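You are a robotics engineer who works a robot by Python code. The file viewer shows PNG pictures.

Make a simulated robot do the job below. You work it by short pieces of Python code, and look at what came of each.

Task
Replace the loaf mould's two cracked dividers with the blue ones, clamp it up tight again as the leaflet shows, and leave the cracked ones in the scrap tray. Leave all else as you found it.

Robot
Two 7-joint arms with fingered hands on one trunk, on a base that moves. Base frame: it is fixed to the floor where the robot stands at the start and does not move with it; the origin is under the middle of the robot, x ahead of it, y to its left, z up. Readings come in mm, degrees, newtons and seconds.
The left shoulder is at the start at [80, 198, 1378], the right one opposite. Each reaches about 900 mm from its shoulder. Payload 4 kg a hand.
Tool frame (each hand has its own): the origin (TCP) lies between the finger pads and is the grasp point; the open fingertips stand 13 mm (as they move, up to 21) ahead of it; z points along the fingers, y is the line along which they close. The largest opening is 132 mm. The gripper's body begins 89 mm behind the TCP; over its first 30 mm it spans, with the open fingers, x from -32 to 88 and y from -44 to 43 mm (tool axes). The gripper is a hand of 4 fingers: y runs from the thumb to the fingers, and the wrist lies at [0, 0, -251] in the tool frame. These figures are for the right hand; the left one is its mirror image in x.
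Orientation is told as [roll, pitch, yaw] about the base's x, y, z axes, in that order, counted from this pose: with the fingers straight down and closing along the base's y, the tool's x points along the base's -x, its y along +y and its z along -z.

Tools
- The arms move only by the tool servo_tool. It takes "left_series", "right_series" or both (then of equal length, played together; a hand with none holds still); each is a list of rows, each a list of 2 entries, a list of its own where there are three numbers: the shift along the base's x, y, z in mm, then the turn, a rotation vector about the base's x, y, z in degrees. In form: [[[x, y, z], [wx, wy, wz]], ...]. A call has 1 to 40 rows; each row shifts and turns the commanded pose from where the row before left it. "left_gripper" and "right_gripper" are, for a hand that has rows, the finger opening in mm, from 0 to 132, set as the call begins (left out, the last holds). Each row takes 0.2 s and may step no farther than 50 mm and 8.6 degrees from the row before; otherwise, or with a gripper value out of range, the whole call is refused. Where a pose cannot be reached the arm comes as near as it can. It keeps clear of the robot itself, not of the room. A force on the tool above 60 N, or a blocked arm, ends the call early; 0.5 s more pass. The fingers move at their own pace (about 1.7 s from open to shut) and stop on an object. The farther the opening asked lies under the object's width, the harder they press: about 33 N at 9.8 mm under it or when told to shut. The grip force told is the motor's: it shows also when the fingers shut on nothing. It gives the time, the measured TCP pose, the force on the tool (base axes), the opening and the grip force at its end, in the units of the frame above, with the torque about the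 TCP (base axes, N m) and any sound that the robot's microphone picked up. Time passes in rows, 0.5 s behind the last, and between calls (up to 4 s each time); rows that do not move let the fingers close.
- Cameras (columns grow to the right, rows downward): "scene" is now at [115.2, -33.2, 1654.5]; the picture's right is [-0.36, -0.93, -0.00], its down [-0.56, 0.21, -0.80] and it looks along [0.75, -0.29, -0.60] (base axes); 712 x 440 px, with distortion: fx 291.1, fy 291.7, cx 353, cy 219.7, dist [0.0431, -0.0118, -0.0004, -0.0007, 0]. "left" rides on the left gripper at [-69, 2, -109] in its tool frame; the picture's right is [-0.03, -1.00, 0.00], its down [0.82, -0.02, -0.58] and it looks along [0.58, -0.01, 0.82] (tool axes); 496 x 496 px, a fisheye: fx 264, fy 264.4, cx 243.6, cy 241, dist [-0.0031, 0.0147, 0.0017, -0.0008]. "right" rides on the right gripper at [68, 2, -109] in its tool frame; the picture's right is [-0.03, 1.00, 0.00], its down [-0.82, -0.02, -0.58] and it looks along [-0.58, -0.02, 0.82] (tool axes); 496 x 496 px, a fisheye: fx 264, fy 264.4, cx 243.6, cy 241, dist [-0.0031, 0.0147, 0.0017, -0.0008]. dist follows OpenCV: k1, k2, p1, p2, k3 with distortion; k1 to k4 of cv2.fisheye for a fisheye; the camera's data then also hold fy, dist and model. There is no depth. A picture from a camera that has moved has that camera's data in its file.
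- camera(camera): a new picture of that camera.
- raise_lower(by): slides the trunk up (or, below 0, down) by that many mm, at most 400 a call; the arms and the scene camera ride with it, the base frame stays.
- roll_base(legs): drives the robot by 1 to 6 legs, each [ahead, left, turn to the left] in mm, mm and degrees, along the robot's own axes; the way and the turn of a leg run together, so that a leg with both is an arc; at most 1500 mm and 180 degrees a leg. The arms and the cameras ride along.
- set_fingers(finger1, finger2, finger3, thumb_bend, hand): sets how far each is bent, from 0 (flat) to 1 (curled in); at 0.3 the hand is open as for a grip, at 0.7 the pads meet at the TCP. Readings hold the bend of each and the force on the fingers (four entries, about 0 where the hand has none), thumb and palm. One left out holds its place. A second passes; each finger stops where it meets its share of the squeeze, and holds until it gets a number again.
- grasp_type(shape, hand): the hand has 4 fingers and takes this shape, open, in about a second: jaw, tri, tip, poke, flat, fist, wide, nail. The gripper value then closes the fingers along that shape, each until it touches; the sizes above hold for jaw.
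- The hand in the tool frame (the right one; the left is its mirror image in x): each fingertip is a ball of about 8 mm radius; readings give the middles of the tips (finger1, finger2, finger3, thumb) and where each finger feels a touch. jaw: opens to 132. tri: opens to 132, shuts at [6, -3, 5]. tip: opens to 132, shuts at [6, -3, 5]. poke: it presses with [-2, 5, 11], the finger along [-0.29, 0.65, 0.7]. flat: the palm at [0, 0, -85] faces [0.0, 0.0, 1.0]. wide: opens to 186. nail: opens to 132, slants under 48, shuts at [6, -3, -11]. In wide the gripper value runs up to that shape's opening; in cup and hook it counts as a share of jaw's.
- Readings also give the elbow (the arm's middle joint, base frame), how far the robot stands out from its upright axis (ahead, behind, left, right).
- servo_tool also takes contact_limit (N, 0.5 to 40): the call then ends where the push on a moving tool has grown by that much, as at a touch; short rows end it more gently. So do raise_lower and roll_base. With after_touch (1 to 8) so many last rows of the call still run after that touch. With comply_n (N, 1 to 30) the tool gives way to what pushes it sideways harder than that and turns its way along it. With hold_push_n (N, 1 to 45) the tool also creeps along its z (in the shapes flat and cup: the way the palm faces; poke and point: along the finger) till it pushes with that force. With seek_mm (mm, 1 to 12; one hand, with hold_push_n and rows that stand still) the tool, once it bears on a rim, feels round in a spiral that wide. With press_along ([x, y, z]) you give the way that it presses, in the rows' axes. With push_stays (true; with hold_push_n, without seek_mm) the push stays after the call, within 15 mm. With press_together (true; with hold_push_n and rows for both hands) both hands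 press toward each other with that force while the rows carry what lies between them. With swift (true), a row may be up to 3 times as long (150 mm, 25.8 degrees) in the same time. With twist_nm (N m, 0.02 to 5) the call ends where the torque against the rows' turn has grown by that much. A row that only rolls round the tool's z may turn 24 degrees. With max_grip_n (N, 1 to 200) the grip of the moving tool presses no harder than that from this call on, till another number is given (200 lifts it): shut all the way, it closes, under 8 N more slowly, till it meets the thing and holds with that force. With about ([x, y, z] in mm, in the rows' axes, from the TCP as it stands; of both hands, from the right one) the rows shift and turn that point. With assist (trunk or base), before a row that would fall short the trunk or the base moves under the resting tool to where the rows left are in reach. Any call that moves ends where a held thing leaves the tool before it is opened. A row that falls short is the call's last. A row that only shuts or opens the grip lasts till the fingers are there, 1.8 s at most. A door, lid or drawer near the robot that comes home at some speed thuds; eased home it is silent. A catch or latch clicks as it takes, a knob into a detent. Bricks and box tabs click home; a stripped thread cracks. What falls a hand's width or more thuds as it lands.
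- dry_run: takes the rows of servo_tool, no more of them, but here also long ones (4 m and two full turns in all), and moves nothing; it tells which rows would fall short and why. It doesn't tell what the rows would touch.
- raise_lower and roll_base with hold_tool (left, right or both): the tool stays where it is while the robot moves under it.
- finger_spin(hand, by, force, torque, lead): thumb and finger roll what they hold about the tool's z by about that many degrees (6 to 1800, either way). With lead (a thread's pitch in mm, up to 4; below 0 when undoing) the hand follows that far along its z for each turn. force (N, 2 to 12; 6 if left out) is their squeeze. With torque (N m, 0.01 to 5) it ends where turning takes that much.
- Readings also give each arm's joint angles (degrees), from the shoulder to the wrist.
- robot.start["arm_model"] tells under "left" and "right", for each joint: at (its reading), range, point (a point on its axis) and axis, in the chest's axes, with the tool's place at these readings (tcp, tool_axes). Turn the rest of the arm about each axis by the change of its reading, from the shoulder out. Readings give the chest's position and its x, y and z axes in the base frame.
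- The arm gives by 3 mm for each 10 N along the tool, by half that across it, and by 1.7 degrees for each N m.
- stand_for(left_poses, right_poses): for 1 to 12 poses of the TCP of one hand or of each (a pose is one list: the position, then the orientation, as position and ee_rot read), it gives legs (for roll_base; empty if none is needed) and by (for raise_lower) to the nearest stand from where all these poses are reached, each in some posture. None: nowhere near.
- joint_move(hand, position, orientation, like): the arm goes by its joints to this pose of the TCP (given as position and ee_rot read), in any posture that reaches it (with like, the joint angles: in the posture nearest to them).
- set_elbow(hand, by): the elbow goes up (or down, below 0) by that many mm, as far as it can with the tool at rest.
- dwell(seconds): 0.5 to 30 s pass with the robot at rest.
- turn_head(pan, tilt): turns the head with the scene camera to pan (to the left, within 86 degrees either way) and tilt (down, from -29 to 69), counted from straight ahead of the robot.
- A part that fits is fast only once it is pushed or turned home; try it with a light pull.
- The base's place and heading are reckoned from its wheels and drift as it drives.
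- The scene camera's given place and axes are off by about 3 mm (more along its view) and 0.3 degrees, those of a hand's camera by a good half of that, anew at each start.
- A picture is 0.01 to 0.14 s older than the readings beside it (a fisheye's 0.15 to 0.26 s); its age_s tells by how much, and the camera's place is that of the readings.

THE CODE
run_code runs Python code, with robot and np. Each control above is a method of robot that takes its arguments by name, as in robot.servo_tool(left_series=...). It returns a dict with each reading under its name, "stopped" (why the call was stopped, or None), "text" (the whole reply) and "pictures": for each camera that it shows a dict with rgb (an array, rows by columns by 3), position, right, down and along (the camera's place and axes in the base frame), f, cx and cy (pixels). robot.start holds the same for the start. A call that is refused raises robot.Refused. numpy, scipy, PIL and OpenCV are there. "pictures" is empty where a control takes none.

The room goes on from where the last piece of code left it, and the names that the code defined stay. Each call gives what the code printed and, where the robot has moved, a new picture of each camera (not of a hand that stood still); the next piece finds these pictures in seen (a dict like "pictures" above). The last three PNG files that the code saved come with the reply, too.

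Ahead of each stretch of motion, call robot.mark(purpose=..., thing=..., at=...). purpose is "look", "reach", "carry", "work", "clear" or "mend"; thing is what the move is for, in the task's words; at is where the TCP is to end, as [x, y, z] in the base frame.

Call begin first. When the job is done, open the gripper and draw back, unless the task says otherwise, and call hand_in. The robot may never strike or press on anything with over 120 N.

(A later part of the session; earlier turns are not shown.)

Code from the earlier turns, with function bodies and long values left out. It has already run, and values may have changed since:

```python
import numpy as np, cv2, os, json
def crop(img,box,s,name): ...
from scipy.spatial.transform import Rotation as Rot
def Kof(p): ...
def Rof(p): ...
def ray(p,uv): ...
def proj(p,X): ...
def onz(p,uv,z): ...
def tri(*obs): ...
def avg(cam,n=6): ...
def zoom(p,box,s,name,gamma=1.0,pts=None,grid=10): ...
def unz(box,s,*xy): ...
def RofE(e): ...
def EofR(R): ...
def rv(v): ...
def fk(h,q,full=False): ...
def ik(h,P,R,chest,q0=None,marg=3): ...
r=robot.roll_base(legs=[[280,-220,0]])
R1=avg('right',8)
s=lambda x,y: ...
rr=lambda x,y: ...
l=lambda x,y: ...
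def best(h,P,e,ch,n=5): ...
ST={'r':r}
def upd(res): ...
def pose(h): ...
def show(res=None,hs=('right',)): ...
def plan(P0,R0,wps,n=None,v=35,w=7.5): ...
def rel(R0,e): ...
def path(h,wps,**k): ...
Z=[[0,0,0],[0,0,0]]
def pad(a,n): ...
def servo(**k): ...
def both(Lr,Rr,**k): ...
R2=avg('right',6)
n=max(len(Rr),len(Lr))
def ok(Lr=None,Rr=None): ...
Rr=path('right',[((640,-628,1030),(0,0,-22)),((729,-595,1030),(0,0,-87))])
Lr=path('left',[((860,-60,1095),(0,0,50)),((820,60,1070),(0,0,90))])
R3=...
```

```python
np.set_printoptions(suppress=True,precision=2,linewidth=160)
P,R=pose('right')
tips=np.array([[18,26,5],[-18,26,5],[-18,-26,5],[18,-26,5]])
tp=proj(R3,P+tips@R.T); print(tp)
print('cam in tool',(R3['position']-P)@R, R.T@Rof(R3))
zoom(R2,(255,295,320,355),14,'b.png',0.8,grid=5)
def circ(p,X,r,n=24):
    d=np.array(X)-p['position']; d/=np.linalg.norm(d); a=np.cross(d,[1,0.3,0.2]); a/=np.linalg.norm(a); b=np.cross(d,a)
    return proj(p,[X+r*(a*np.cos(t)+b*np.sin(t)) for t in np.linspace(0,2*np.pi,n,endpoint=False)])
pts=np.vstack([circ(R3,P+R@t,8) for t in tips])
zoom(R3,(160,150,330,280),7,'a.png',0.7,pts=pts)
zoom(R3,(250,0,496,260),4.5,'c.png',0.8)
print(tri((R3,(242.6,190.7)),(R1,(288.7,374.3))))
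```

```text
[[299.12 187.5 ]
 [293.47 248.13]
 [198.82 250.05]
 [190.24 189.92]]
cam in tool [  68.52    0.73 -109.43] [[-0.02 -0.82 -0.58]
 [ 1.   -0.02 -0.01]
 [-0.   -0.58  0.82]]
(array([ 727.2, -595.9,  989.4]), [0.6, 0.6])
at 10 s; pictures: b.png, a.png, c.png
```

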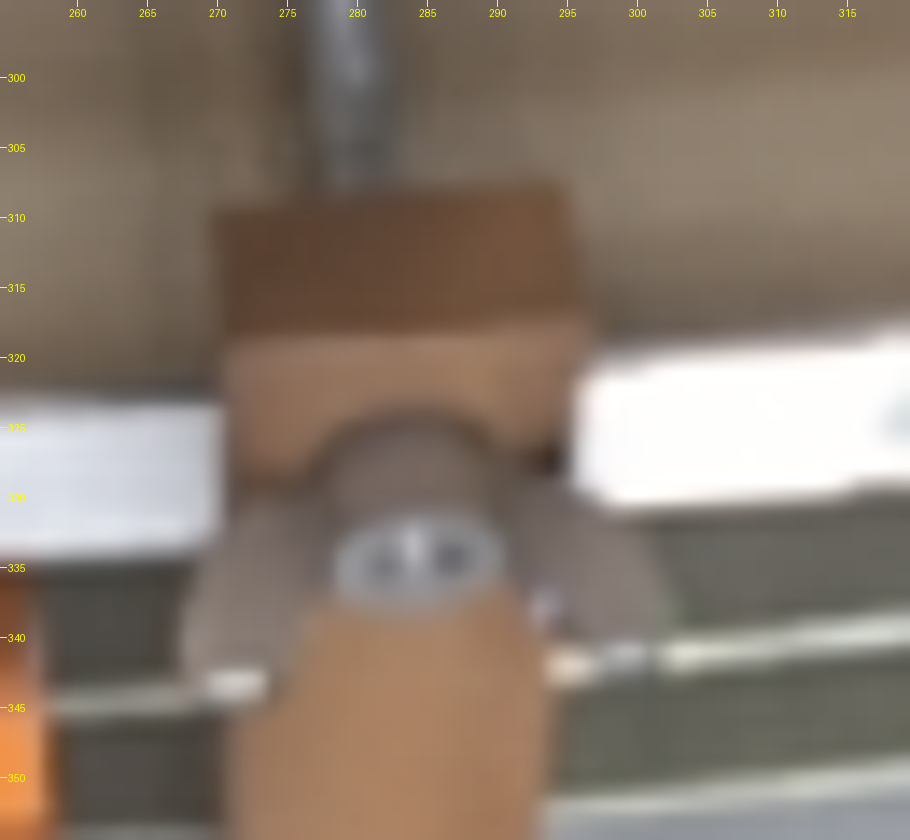

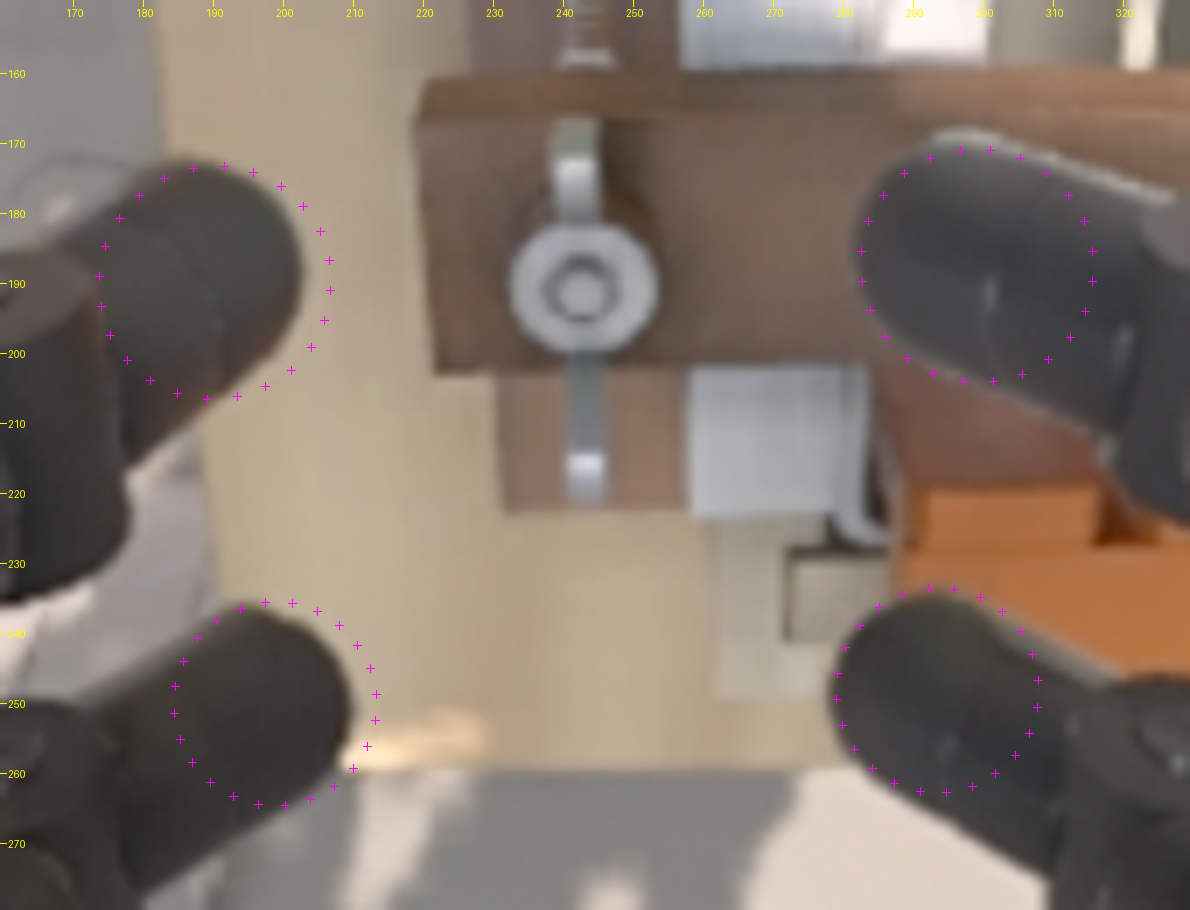

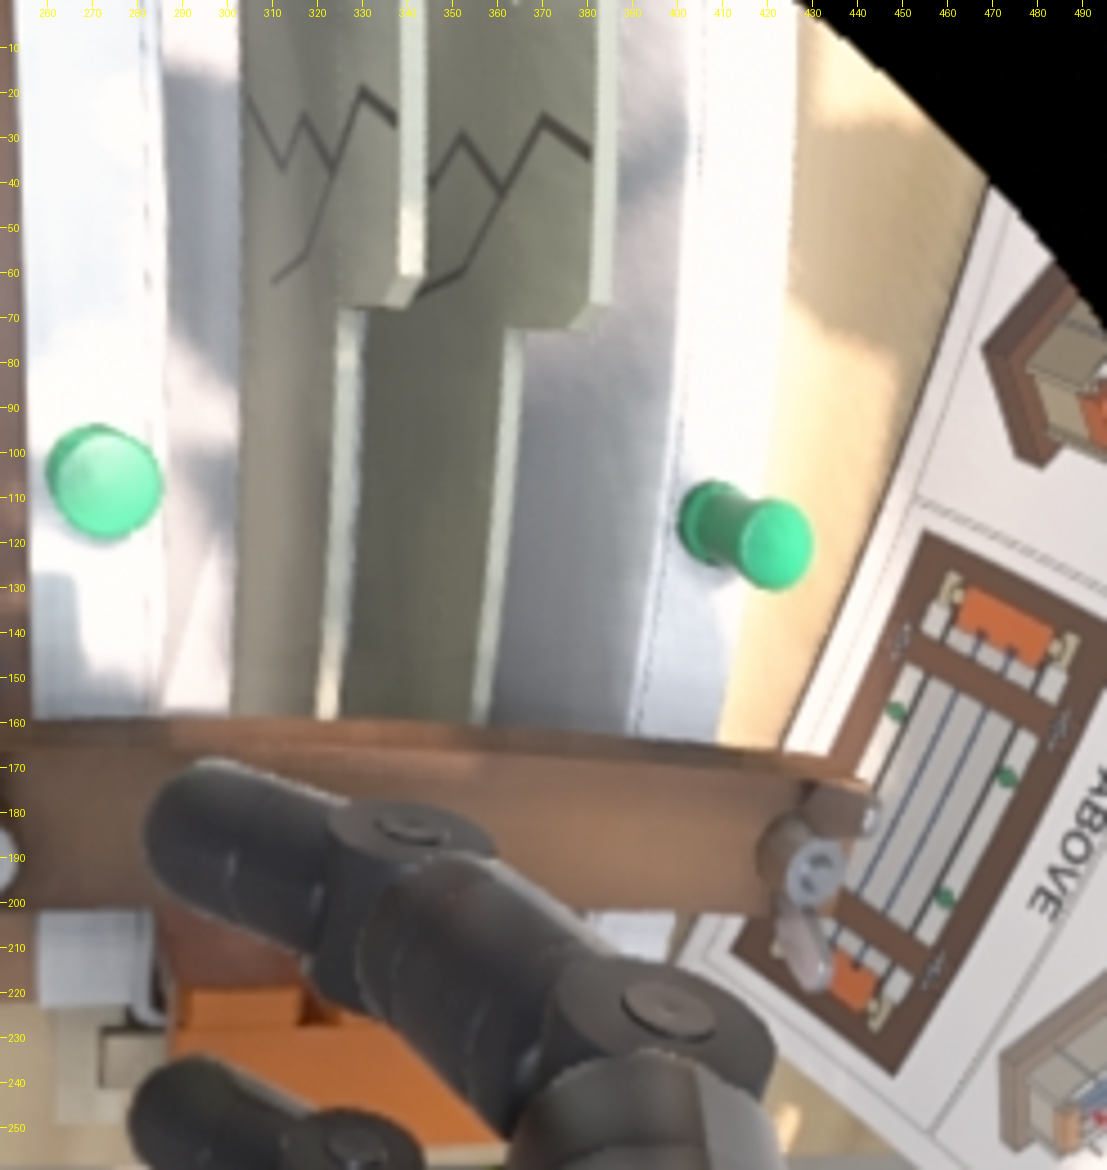

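```python
np.set_printoptions(suppress=True,precision=3,linewidth=160)
def cit(res,h):
    p=res['pictures'][h]; P=np.array(res[h+'_position']); R=RofE(res[h+'_ee_rot'])
    return (p['position']-P)@R, R.T@Rof(p)
for res in (robot.start,r,ST['r']):
    for h in ('right','left'):
        if h in res['pictures']:
            t,Rc=cit(res,h); print(h,t,Rot.from_matrix(Rc).as_euler('xyz',degrees=True), res['pictures'][h]['position'])
print(R3['position'],seen['right']['position'],ST['r']['pictures'].keys())
print(open('now.json').read()[:1500])
print(tri((R3,(242.6,190.7)),(R2,(284.3,334.6))),tri((R3,(242.6,190.7)),(R2,(284.3,334.6)),(R1,(288.7,374.3))))
print('bar corner',tri((R3,(221.3,203)),(R2,(270.3,319.0))),tri((R3,(218.8,166.5)),(R2,(296.8,317.2))))
print('wing tops',tri((R3,(243,216)),(R2,(271,343.3))),tri((R3,(241.7,173.5)),(R2,(299,341.5))))
```

```text
right [  69.183    3.309 -107.774] [-35.356  -0.053  91.579] [ 220.1 -407.3 1095.5]
left [ -70.284    2.722 -107.877] [-35.319  -0.027 -91.527] [ 705.4  -18.7 1191.8]
[ 726.7 -526.5 1140. ] [ 726.7 -526.5 1140. ] dict_keys([])
{"scene": "pics/116_scene", "right": "pics/116_right", "left": "pics/116_left"}
(array([ 727.2, -595.5,  990. ]), [0.5, 0.5]) (array([ 727.3, -595.9,  989.7]), [0.8, 0.5, 0.6])
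bar corner (array([ 713. , -609.5,  980.4]), [0.6, 0.6]) (array([ 711.8, -583.3,  980.5]), [0.7, 0.7])
wing tops (array([ 728. , -609. ,  998.8]), [0.9, 0.9]) (array([ 726.7, -581.3,  999.2]), [1.3, 1.3])
at 10 s; pictures: none, as the robot has not moved
```

```python
np.set_printoptions(suppress=True,precision=2,linewidth=160)
def line(d,a=(0,0,0),n=3):
    vel=np.ones(n)
    if n>=3: vel[-1]=0.5
    if n>=5: vel[0]=0.6
    vel/=vel.sum()
    return [[[float(x*v) for x in d],[float(x*v) for x in a]] for v in vel]
res=servo(right_series=line((-0.8,-0.5,-33.7),(0.2,0,0),4)+[Z]); show()
R4=avg('right',4); print(R4['position'])
zoom(R4,(160,150,330,290),7,'a.png',0.7)
print(res['text'])
```

```text
t=11.4 right P [ 725.9 -596.7  998.2] E [ -0.4  -0.1 -87. ] F [-0.2, -0.2, -0.3] M [0.02, 0.0, -0.01] w 36.9 g 0.1 q [ 26.  -9.  47.  76. 116. 153.  87.] 
[ 725.7 -527.3 1107.7]
clock: 11.4
left_position: [817.6, 61.0, 1074.4]
left_ee_rot: [0.0, 0.2, 90.0]
left_ft_force: [-0.1, -0.3, -0.6]
left_moment: [-0.03, 0.01, 0.02]
left_width: 35.1
left_grasp_force: 0.1
left_shape: jaw
left_bend: [0.59, 0.59, 0.59, 0.59]
left_finger forces: [0.0, 0.0, 0.0, 0.0, 0.0, 0.1]
left_fingertips: [[-17.5, 26.1, 5.1], [17.4, 26.0, 4.5], [17.8, -26.9, 4.7], [-17.9, -26.2, 4.5]]
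left_joint angles: [11.1, -2.2, 70.5, 45.5, 118.0, 150.5, -73.2]
left_elbow: [526.0, 5.7, 1236.6]
right_position: [725.9, -596.7, 998.2]
right_ee_rot: [-0.4, -0.1, -87.0]
right_ft_force: [-0.2, -0.2, -0.3]
right_moment: [0.02, 0.0, -0.01]
right_width: 36.9
right_grasp_force: 0.1
right_shape: jaw
right_bend: [0.59, 0.59, 0.59, 0.59]
right_finger forces: [0.0, 0.0, 0.0, 0.0, 0.1, 0.0]
right_fingertips: [[18.4, 26.3, 5.6], [-17.9, 26.8, 4.7], [-17.7, -25.4, 5.4], [17.8, -26.1, 5.1]]
right_joint angles: [26.0, -8.7, 47.0, 76.1, 115.7, 152.7, 86.8]
right_elbow: [463.3, -466.9, 1159.5]
right joints allow a turn about the tool's z of: [90.0, -280.0]
trunk travel left (down, up): [-842.0, -3.0]
robot x, y, heading: [283.4, -224.9, 0.1]
stands out: [596.0, 275.0, 379.0, 424.0]
chest position: [290.7, -223.9, 1432.9]
chest axes: [[1.0, 0.0005, -0.0021], [-0.0004, 1.0, 0.0002], [0.0021, -0.0002, 1.0]]
head pan, tilt: [-21.1, 36.4]
at 11 s; pictures: scene, right, a.png
```

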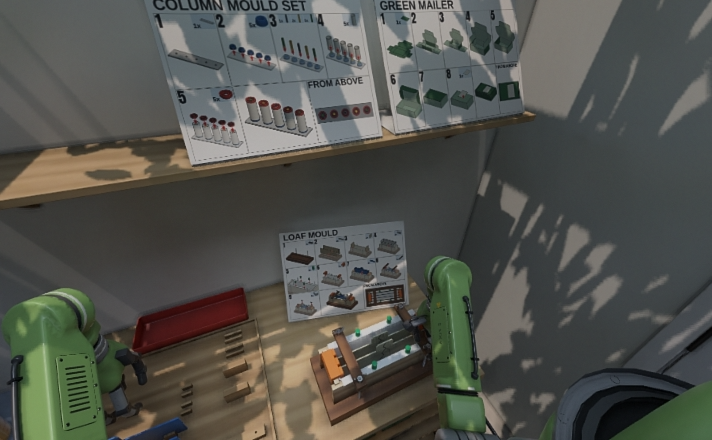

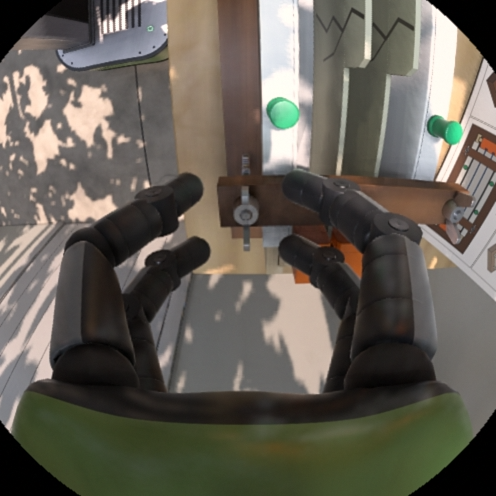

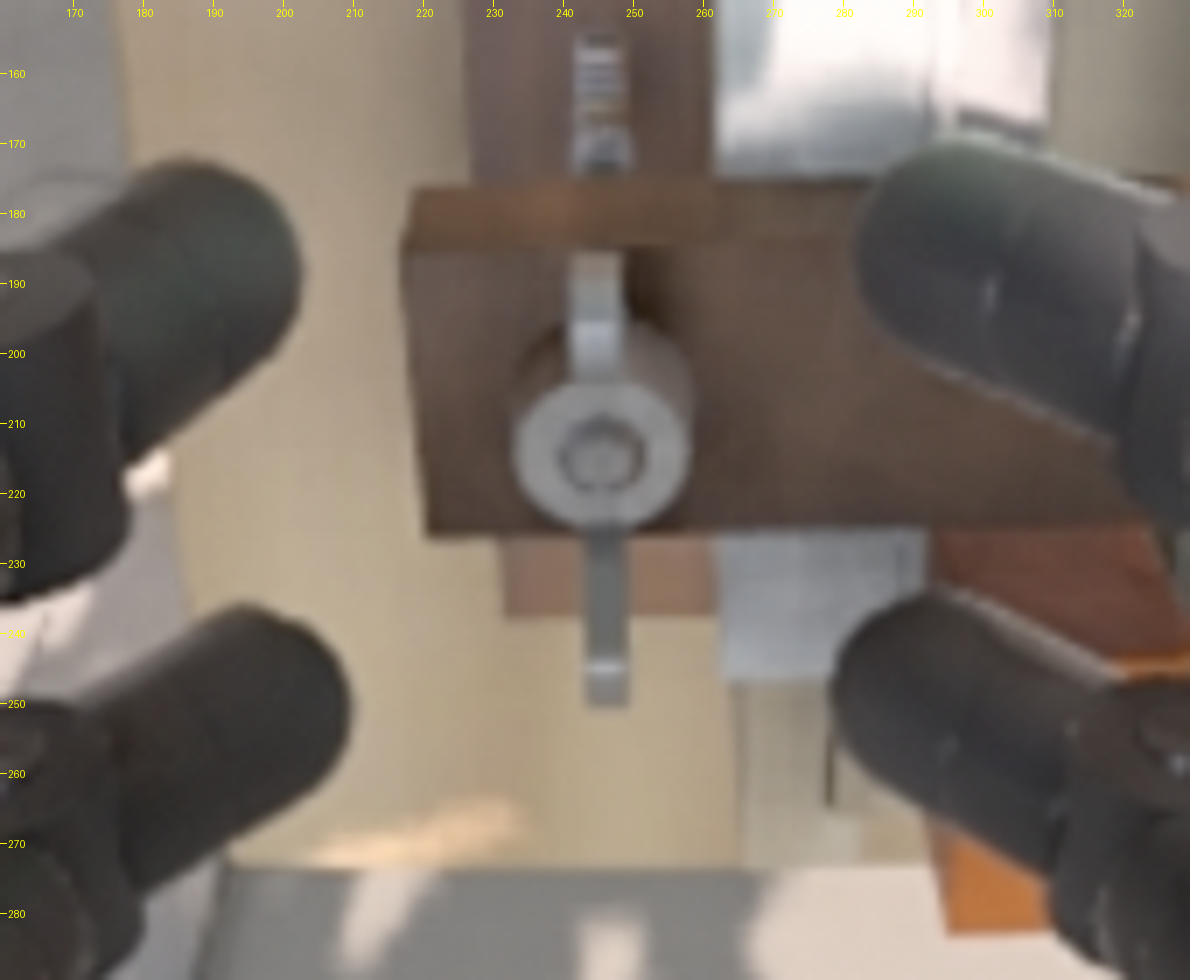

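```python
P,R=pose('right'); print('cam in tool',(R4['position']-P)@R, Rot.from_matrix(R.T@Rof(R4)).as_euler('xyz',degrees=True))
hub=onz(R4,[(245.4,214.4)],989.8)[0]; print(hub,(hub-P)@R)
print(tri((R4,(245.4,214.4)),(R3,(242.6,190.7)),(R2,(284.3,334.6)),(R1,(288.7,374.3))))
res=servo(right_series=[[[1.2,1.0,-1.0],[0,0,0]],Z,Z,Z],right_gripper=0); show()
for k in ('right_fingertips','right_finger forces','right_bend'): print(k,res[k])
print(res['text'][-900:])
R5=avg('right',4); print(R5['position'])
zoom(R5,(160,150,330,290),7,'a.png',0.7)
```

```text
cam in tool [  69.12    2.67 -109.64] [-35.2    0.03  91.37]
[ 727.75 -594.09  989.8 ] [2.52 2.05 8.38]
(array([ 727.7, -595.6,  989.3]), [1.0, 0.7, 0.7, 0.9])
t=12.7 right P [ 727.5 -594.6  997.7] E [ -0.4  -0.1 -87. ] F [0.0, 0.6, 0.6] M [0.02, -0.01, 0.01] w 7.0 g 0.1 q [ 26.  -8.  46.  76. 116. 152.  87.] 
right_fingertips [[18.1, 10.8, 4.4], [-18.0, 10.0, 4.7], [-17.8, -11.9, 4.9], [19.1, -13.1, 5.7]]
right_finger forces [0.0, 0.1, 0.0, 0.0, 0.0, 0.0]
right_bend [0.68, 0.68, 0.68, 0.67]
_elbow: [526.0, 5.7, 1236.6]
right_position: [727.5, -594.6, 997.7]
right_ee_rot: [-0.4, -0.1, -87.0]
right_ft_force: [0.0, 0.6, 0.6]
right_mean force: [-0.02, -0.23, 0.21]
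right_moment: [0.02, -0.01, 0.01]
right_width: 7.0
right_grasp_force: 0.1
right_shape: jaw
right_bend: [0.68, 0.68, 0.68, 0.67]
right_finger forces: [0.0, 0.1, 0.0, 0.0, 0.0, 0.0]
right_fingertips: [[18.1, 10.8, 4.4], [-18.0, 10.0, 4.7], [-17.8, -11.9, 4.9], [19.1, -13.1, 5.7]]
right_joint angles: [25.8, -8.5, 46.5, 76.3, 116.0, 152.4, 87.3]
right_elbow: [465.4, -469.7, 1155.1]
right joints allow a turn about the tool's z of: [90.0, -280.0]
trunk travel left (down, up): [-842.0, -3.0]
robot x, y, heading: [283.4, -224.9, 0.1]
stands out: [596.0, 275.0, 379.0, 423.0]
chest position: [290.7, -223.9, 1432.9]
chest axes: [[1.0, 0.0004, -0.0022], [-0.0004, 1.0, 0.0002], [0.0022, -0.0002, 1.0]]
head pan, tilt: [-21.1, 36.4]
[ 726.4 -525.8 1106.2]
at 13 s; pictures: scene, right, a.png
```

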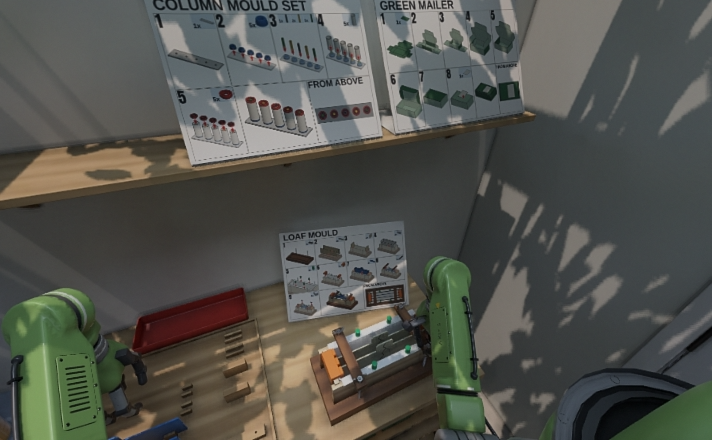

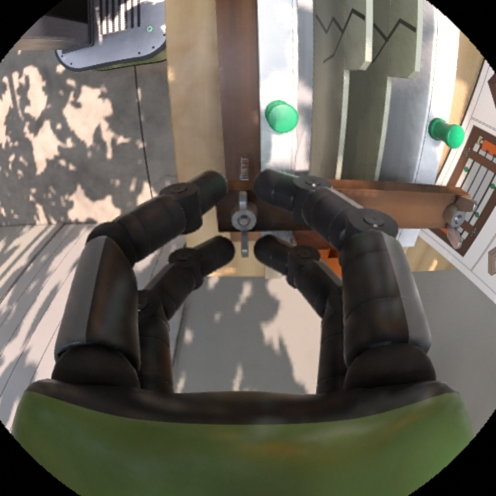

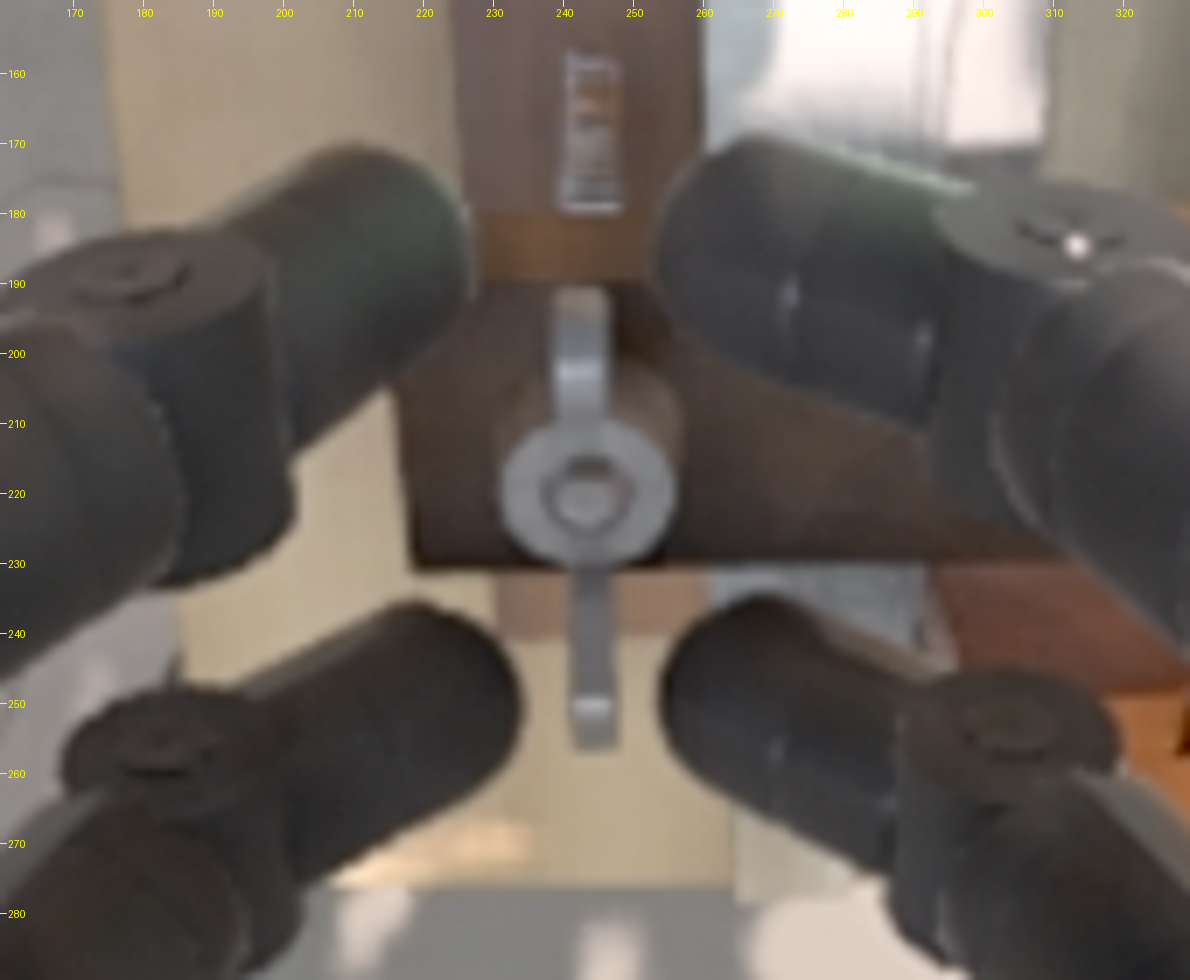

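```python
res=servo(right_series=[Z]); show()
for k in ('right_fingertips','right_finger forces','right_bend'): print(k,res[k])
print([k for k in res if 'right' in k])
R5=avg('right',4); print(R5['position'])
zoom(R5,(160,150,330,290),7,'a.png',0.7)
```

```text
t=13.4 right P [ 729.2 -592.8  997. ] E [ -0.4   0.4 -87.1] F [-0.6, 1.8, -0.5] M [-0.13, -0.01, -0.03] w 0.3 g 29.3 q [ 26.  -8.  46.  76. 116. 152.  87.] 
right_fingertips [[18.1, 4.4, 3.9], [-17.9, 7.1, 4.4], [-17.9, -5.9, 5.2], [19.1, -2.7, 3.6]]
right_finger forces [0.0, 21.2, 23.2, 0.0, 0.0, 0.1]
right_bend [0.72, 0.71, 0.71, 0.73]
['right_position', 'right_ee_rot', 'right_ft_force', 'right_mean force', 'right_moment', 'right_width', 'right_grasp_force', 'right_shape', 'right_bend', 'right_finger forces', 'right_fingertips', 'right_touch', 'right_joint angles', 'right_elbow', "right joints allow a turn about the tool's z of"]
[ 726.8 -524.9 1104.3]
at 13 s; pictures: scene, right, a.png
```

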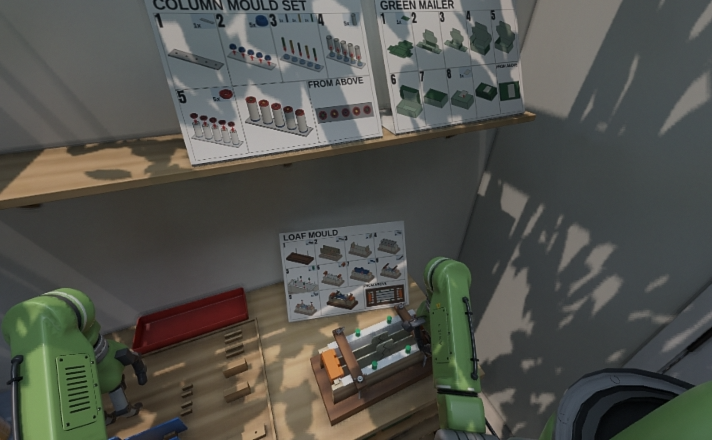

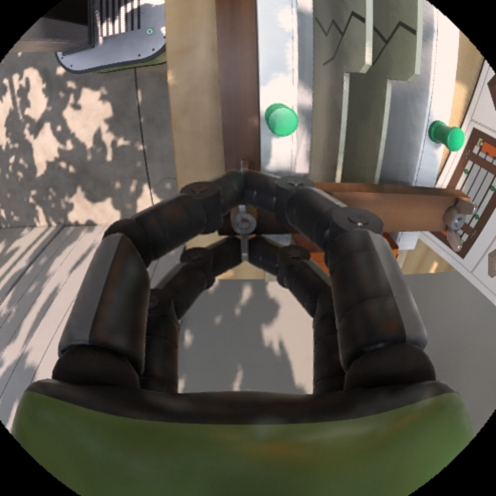

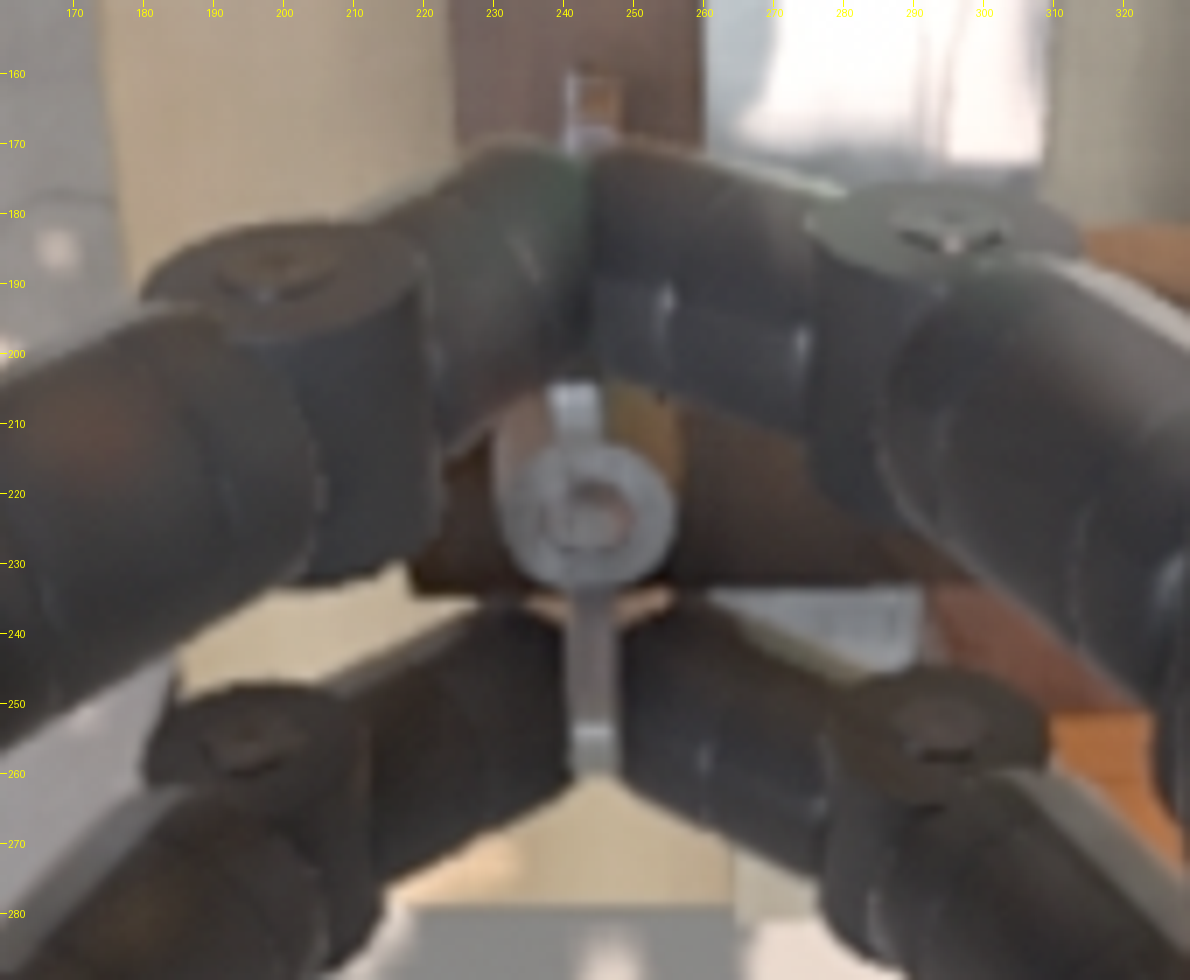

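```python
print(res['right_touch'])
P,R=pose('right')
hub=onz(R5,[(243.3,223.2)],989.8)[0]; print(hub,(hub-P)@R)
# nominal camera in tool
CT=np.array([68.7,2.3,-109.]); CR=Rot.from_euler('xyz',[-35.3,0,91.5],degrees=True).as_matrix()
camT=dict(R5); camT.update(position=CT,right=CR[:,0],down=CR[:,1],along=CR[:,2])
print(proj(camT,tips)); print(proj(camT,[(0,0,5),(0,0,7),(0,0,8.4),(0,0,41)]))
# wing outline from side picture R1 on plane through the stud, facing x
def onplane(p,uv,X0,nrm):
    d=ray(p,uv); o=np.array(p['position']); t=((np.array(X0)-o)@nrm)/(d@nrm); return o+d*t[:,None]
out=unz((255,335),16,(410,530),(280,620),(243,760),(262,815),(330,828),(385,800),(445,680),(660,520),(760,540),(830,610),(873,730),(850,775),(770,770),(690,660),(545,452),(432,495),(655,485))
X=onplane(R1,out,(727.3,-595.8,985),np.array([1,0.05,0])); print(np.c_[X[:,1]+595.8,X[:,2]-980.4])
```

```text
[None, [-18.5, 1.9, 4.6], [-17.6, -0.8, 5.0], None]
[ 727.85 -593.76  989.8 ] [-0.94 -1.34  7.2 ]
[[296.3  188.22]
 [291.07 248.97]
 [196.29 250.95]
 [187.21 190.92]]
[[242.61 221.56]
 [242.62 219.54]
 [242.63 218.15]
 [242.79 191.72]]
[[ -7.68   1.64]
 [-15.36   6.84]
 [-17.93  15.51]
 [-17.11  18.98]
 [-13.51  20.06]
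 [-10.44  18.6 ]
 [ -6.57  11.43]
 [  6.43   2.41]
 [ 11.9    4.36]
 [ 15.21   9.34]
 [ 16.52  17.18]
 [ 14.87  19.79]
 [ 10.56  18.94]
 [  7.03  11.57]
 [  0.43  -2.76]
 [ -6.25  -0.54]
 [  6.43   0.08]]
at 13 s; pictures: none, as the robot has not moved
```

```python
def fing(res,h='right'):
    print(' tips',res[h+'_fingertips'],'ff',res[h+'_finger forces'],'touch',res.get(h+'_touch'))
robot.mark(purpose="mend", thing="front right wing nut", at=[727.5,-595.8,1000.5])
servo(right_series=[Z,[[0,-1.2,3.0],[0,0,0]]],right_gripper=12); show()
Ra=avg('right',2)
res=servo(right_series=[Z],right_gripper=0); show(); fing(res)
R6=avg('right',4); print(R6['position'])
zoom(Ra,(190,160,300,280),8,'a.png',0.7,pts=proj(camT,[(0,0,10.7)]))
zoom(R6,(190,160,300,280),8,'b.png',0.7,pts=proj(camT,[(0,0,10.7)]))
```

```text
t=14.8 right P [ 728.1 -596.4  999.4] E [ -0.3   0.4 -87.1] F [-0.4, 0.3, -0.4] M [0.01, -0.03, -0.02] w 12.6 g 0.1 q [ 26.  -9.  47.  76. 116. 153.  86.] 
t=15.9 right P [ 728.6 -594.2  998.1] E [ -0.3   0.7 -87.1] F [8.2, 4.6, -0.5] M [-0.26, -0.01, -0.06] w 0.0 g 33.4 q [ 26.  -9.  47.  76. 116. 153.  87.] 
 tips [[17.9, 4.7, 4.5], [-17.8, 6.6, 4.0], [-17.3, -5.0, 4.5], [20.4, -3.2, 2.6]] ff [0.0, 28.0, 27.6, 0.0, 0.1, 0.1] touch [None, [-17.7, 2.6, 3.7], [-17.6, -0.8, 4.3], None]
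[ 726.7 -526.4 1107.3]
at 16 s; pictures: scene, a.png, b.png
```

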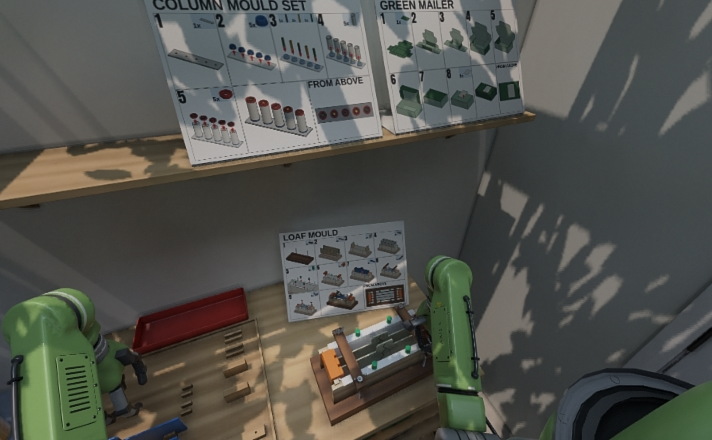

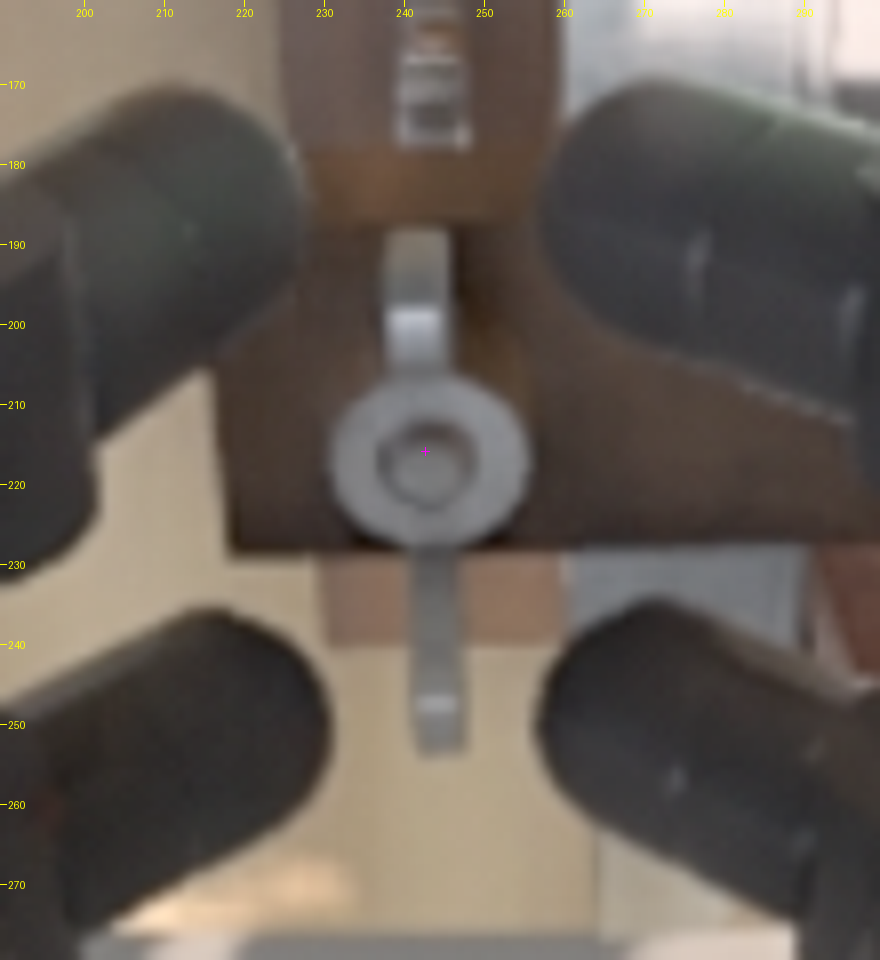

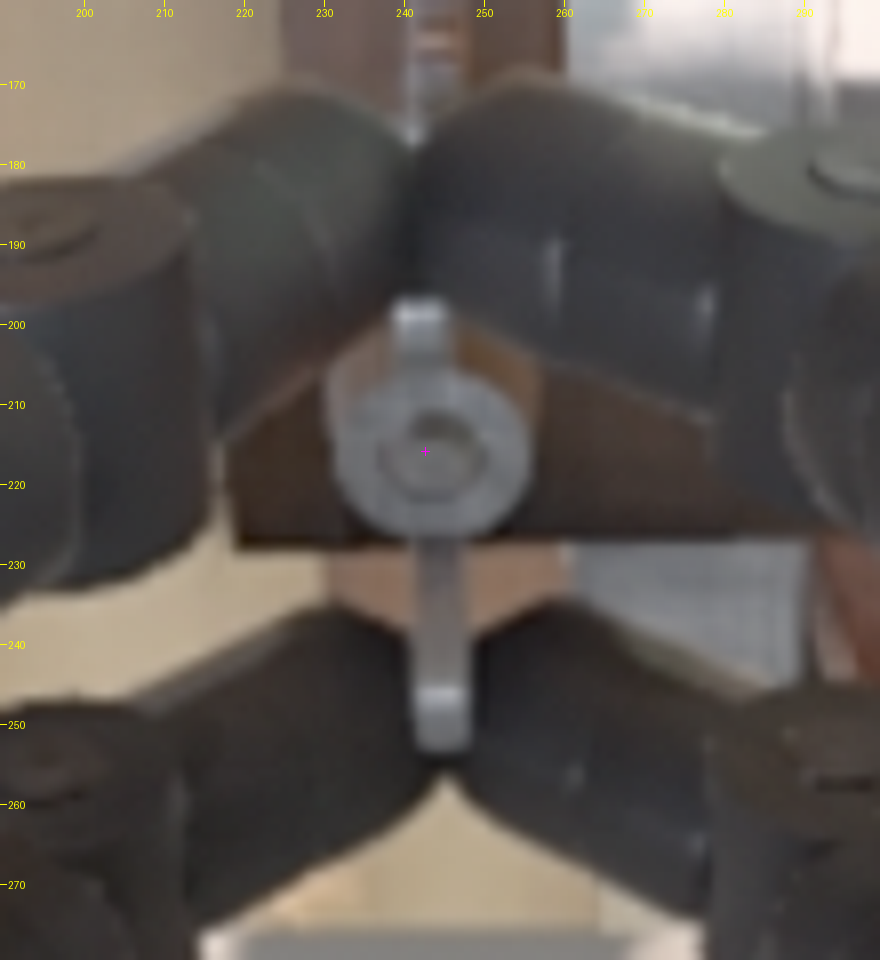

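```python
R6=avg('right',4); print(R6['position'],R6['age_s'])
res=upd(robot.dwell(seconds=0.5)); show(); fing(res); print(res['right_mean force'] if 'right_mean force' in res else '')
R7=avg('right',4); print(R7['position'],R7['age_s'])
zoom(R6,(190,160,300,280),8,'a.png',0.6,pts=proj(camT,[(0,0,10.7)]))
zoom(R7,(190,160,300,280),8,'b.png',0.6,pts=proj(camT,res['right_fingertips']))
```

```text
[ 726.7 -526.4 1107.3] 0.178
t=16.4 right P [ 729.  -594.6  998.1] E [ -0.4   0.5 -87. ] F [2.6, 3.5, 0.5] M [-0.04, -0.04, -0.04] w 0.4 g 33.0 q [ 26.  -9.  47.  76. 116. 153.  87.] 
 tips [[18.0, 5.4, 4.1], [-17.8, 6.6, 4.0], [-17.3, -5.0, 4.5], [21.0, -1.7, 1.5]] ff [0.0, 30.8, 30.4, 0.1, 0.1, 0.1] touch [None, [-18.5, 1.7, 4.0], [-19.0, -1.4, 3.5], None]
[2.24, 3.01, -0.04]
[ 726.7 -526.8 1106.7] 0.187
at 16 s; pictures: scene, a.png, b.png
```

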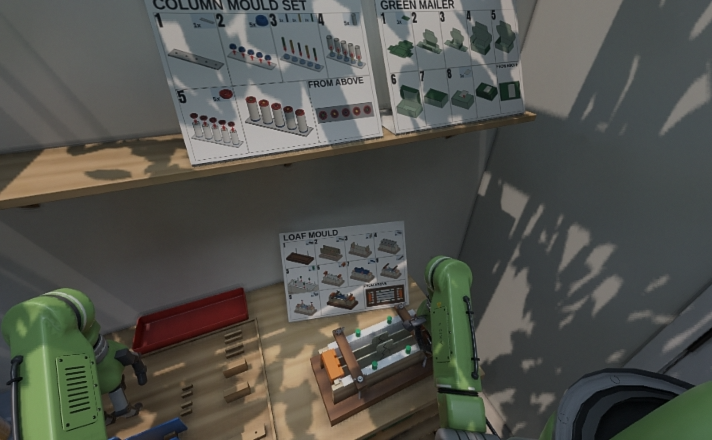

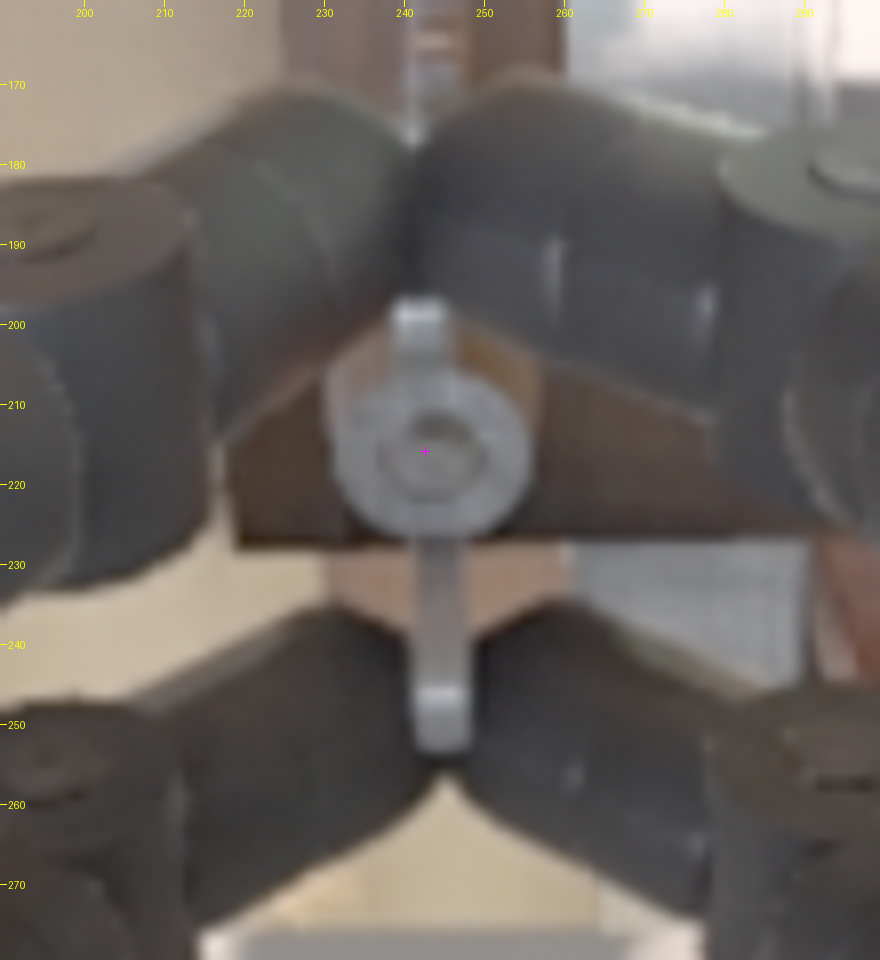

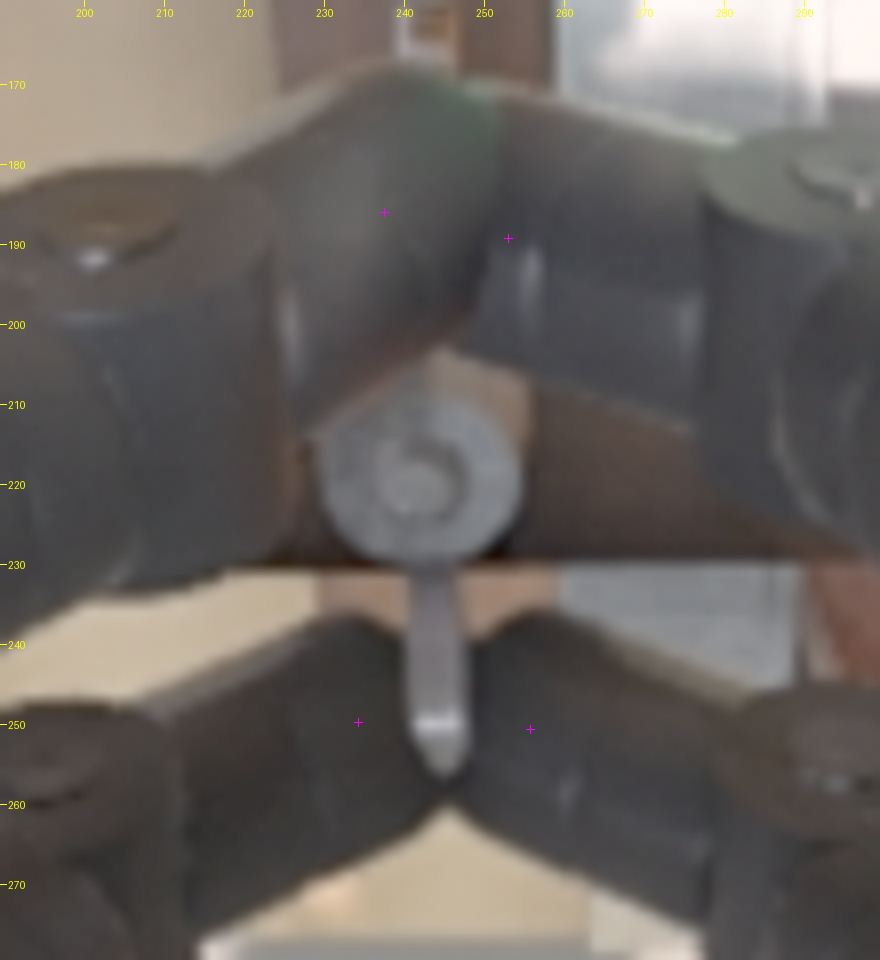

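```python
robot.mark(purpose="work", thing="front right wing nut", at=[728,-595.5,999])
for i in range(5):
    res=servo(right_series=[[[0,0,0],[0,0,5]]]); show(); fing(res)
    if abs(res['right_moment'][2])>0.9: break
res=servo(right_series=[Z]); show()
R8=avg('right',3)
zoom(R8,(190,160,300,280),8,'a.png',0.6,pts=proj(camT,res['right_fingertips']))
```

```text
t=17.0 right P [ 728.8 -594.6  998.1] E [  0.1   0.3 -82.3] F [3.9, 3.9, -0.1] M [-0.04, -0.03, -0.04] w 0.3 g 32.8 q [ 26.  -9.  48.  76. 117. 152.  83.] 
 tips [[18.0, 5.4, 4.1], [-17.8, 6.6, 4.0], [-17.3, -5.0, 4.5], [21.0, -1.7, 1.5]] ff [0.0, 30.5, 30.6, 0.0, 0.0, 0.1] touch [None, [-18.6, 2.3, 3.8], [-18.1, -0.7, 4.1], None]
t=17.5 right P [ 728.7 -594.6  998.2] E [ -0.1   0.3 -77.4] F [2.9, 4.1, -0.7] M [-0.05, -0.03, -0.03] w 0.3 g 33.1 q [ 26. -10.  49.  75. 117. 152.  78.] 
 tips [[18.0, 5.4, 4.1], [-17.8, 6.6, 4.0], [-17.3, -5.0, 4.5], [21.0, -1.7, 1.5]] ff [0.0, 30.7, 30.6, 0.0, 0.1, 0.0] touch [None, [-18.6, 1.7, 4.5], [-18.3, -1.4, 4.1], None]
t=18.0 right P [ 728.6 -594.6  998.2] E [ -0.3   0.5 -72.2] F [1.4, 3.2, -0.3] M [-0.08, -0.05, -0.05] w 0.3 g 32.6 q [ 26. -10.  50.  74. 117. 151.  73.] 
 tips [[18.0, 5.4, 4.1], [-17.8, 6.6, 4.0], [-17.3, -5.0, 4.5], [21.0, -1.7, 1.5]] ff [0.0, 30.7, 30.5, 0.0, 0.0, 0.0] touch [None, [-17.7, 2.1, 4.4], [-18.3, -0.9, 4.2], None]
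t=18.5 right P [ 728.4 -594.6  998.2] E [ -0.2   0.4 -67.2] F [2.2, 3.5, -0.9] M [-0.03, -0.03, -0.04] w 0.3 g 32.6 q [ 26. -10.  51.  73. 118. 150.  69.] 
 tips [[18.0, 5.4, 4.1], [-17.8, 6.6, 4.0], [-17.3, -5.0, 4.5], [21.0, -1.7, 1.5]] ff [0.0, 30.8, 30.4, 0.1, 0.1, 0.0] touch [None, [-17.7, 1.7, 3.4], [-17.6, -1.2, 4.8], None]
t=19.1 right P [ 728.4 -594.5  998.3] E [ -0.2   0.1 -62.1] F [0.6, 1.1, -1.1] M [-0.03, -0.02, -0.05] w 0.3 g 32.8 q [ 26. -11.  51.  73. 119. 150.  65.] 
 tips [[18.0, 5.4, 4.1], [-17.8, 6.6, 4.0], [-17.3, -5.0, 4.5], [21.0, -1.7, 1.5]] ff [0.0, 30.1, 30.8, 0.1, 0.0, 0.0] touch [None, [-18.0, 1.8, 3.9], [-18.1, -0.9, 3.9], None]
t=19.3 right P [ 728.3 -594.5  998.2] E [ -0.2   0.1 -62.1] F [1.5, 2.7, 0.1] M [0.01, 0.02, -0.07] w 0.3 g 33.2 q [ 26. -11.  51.  73. 119. 150.  65.]
at 19 s; pictures: scene, right, a.png
```

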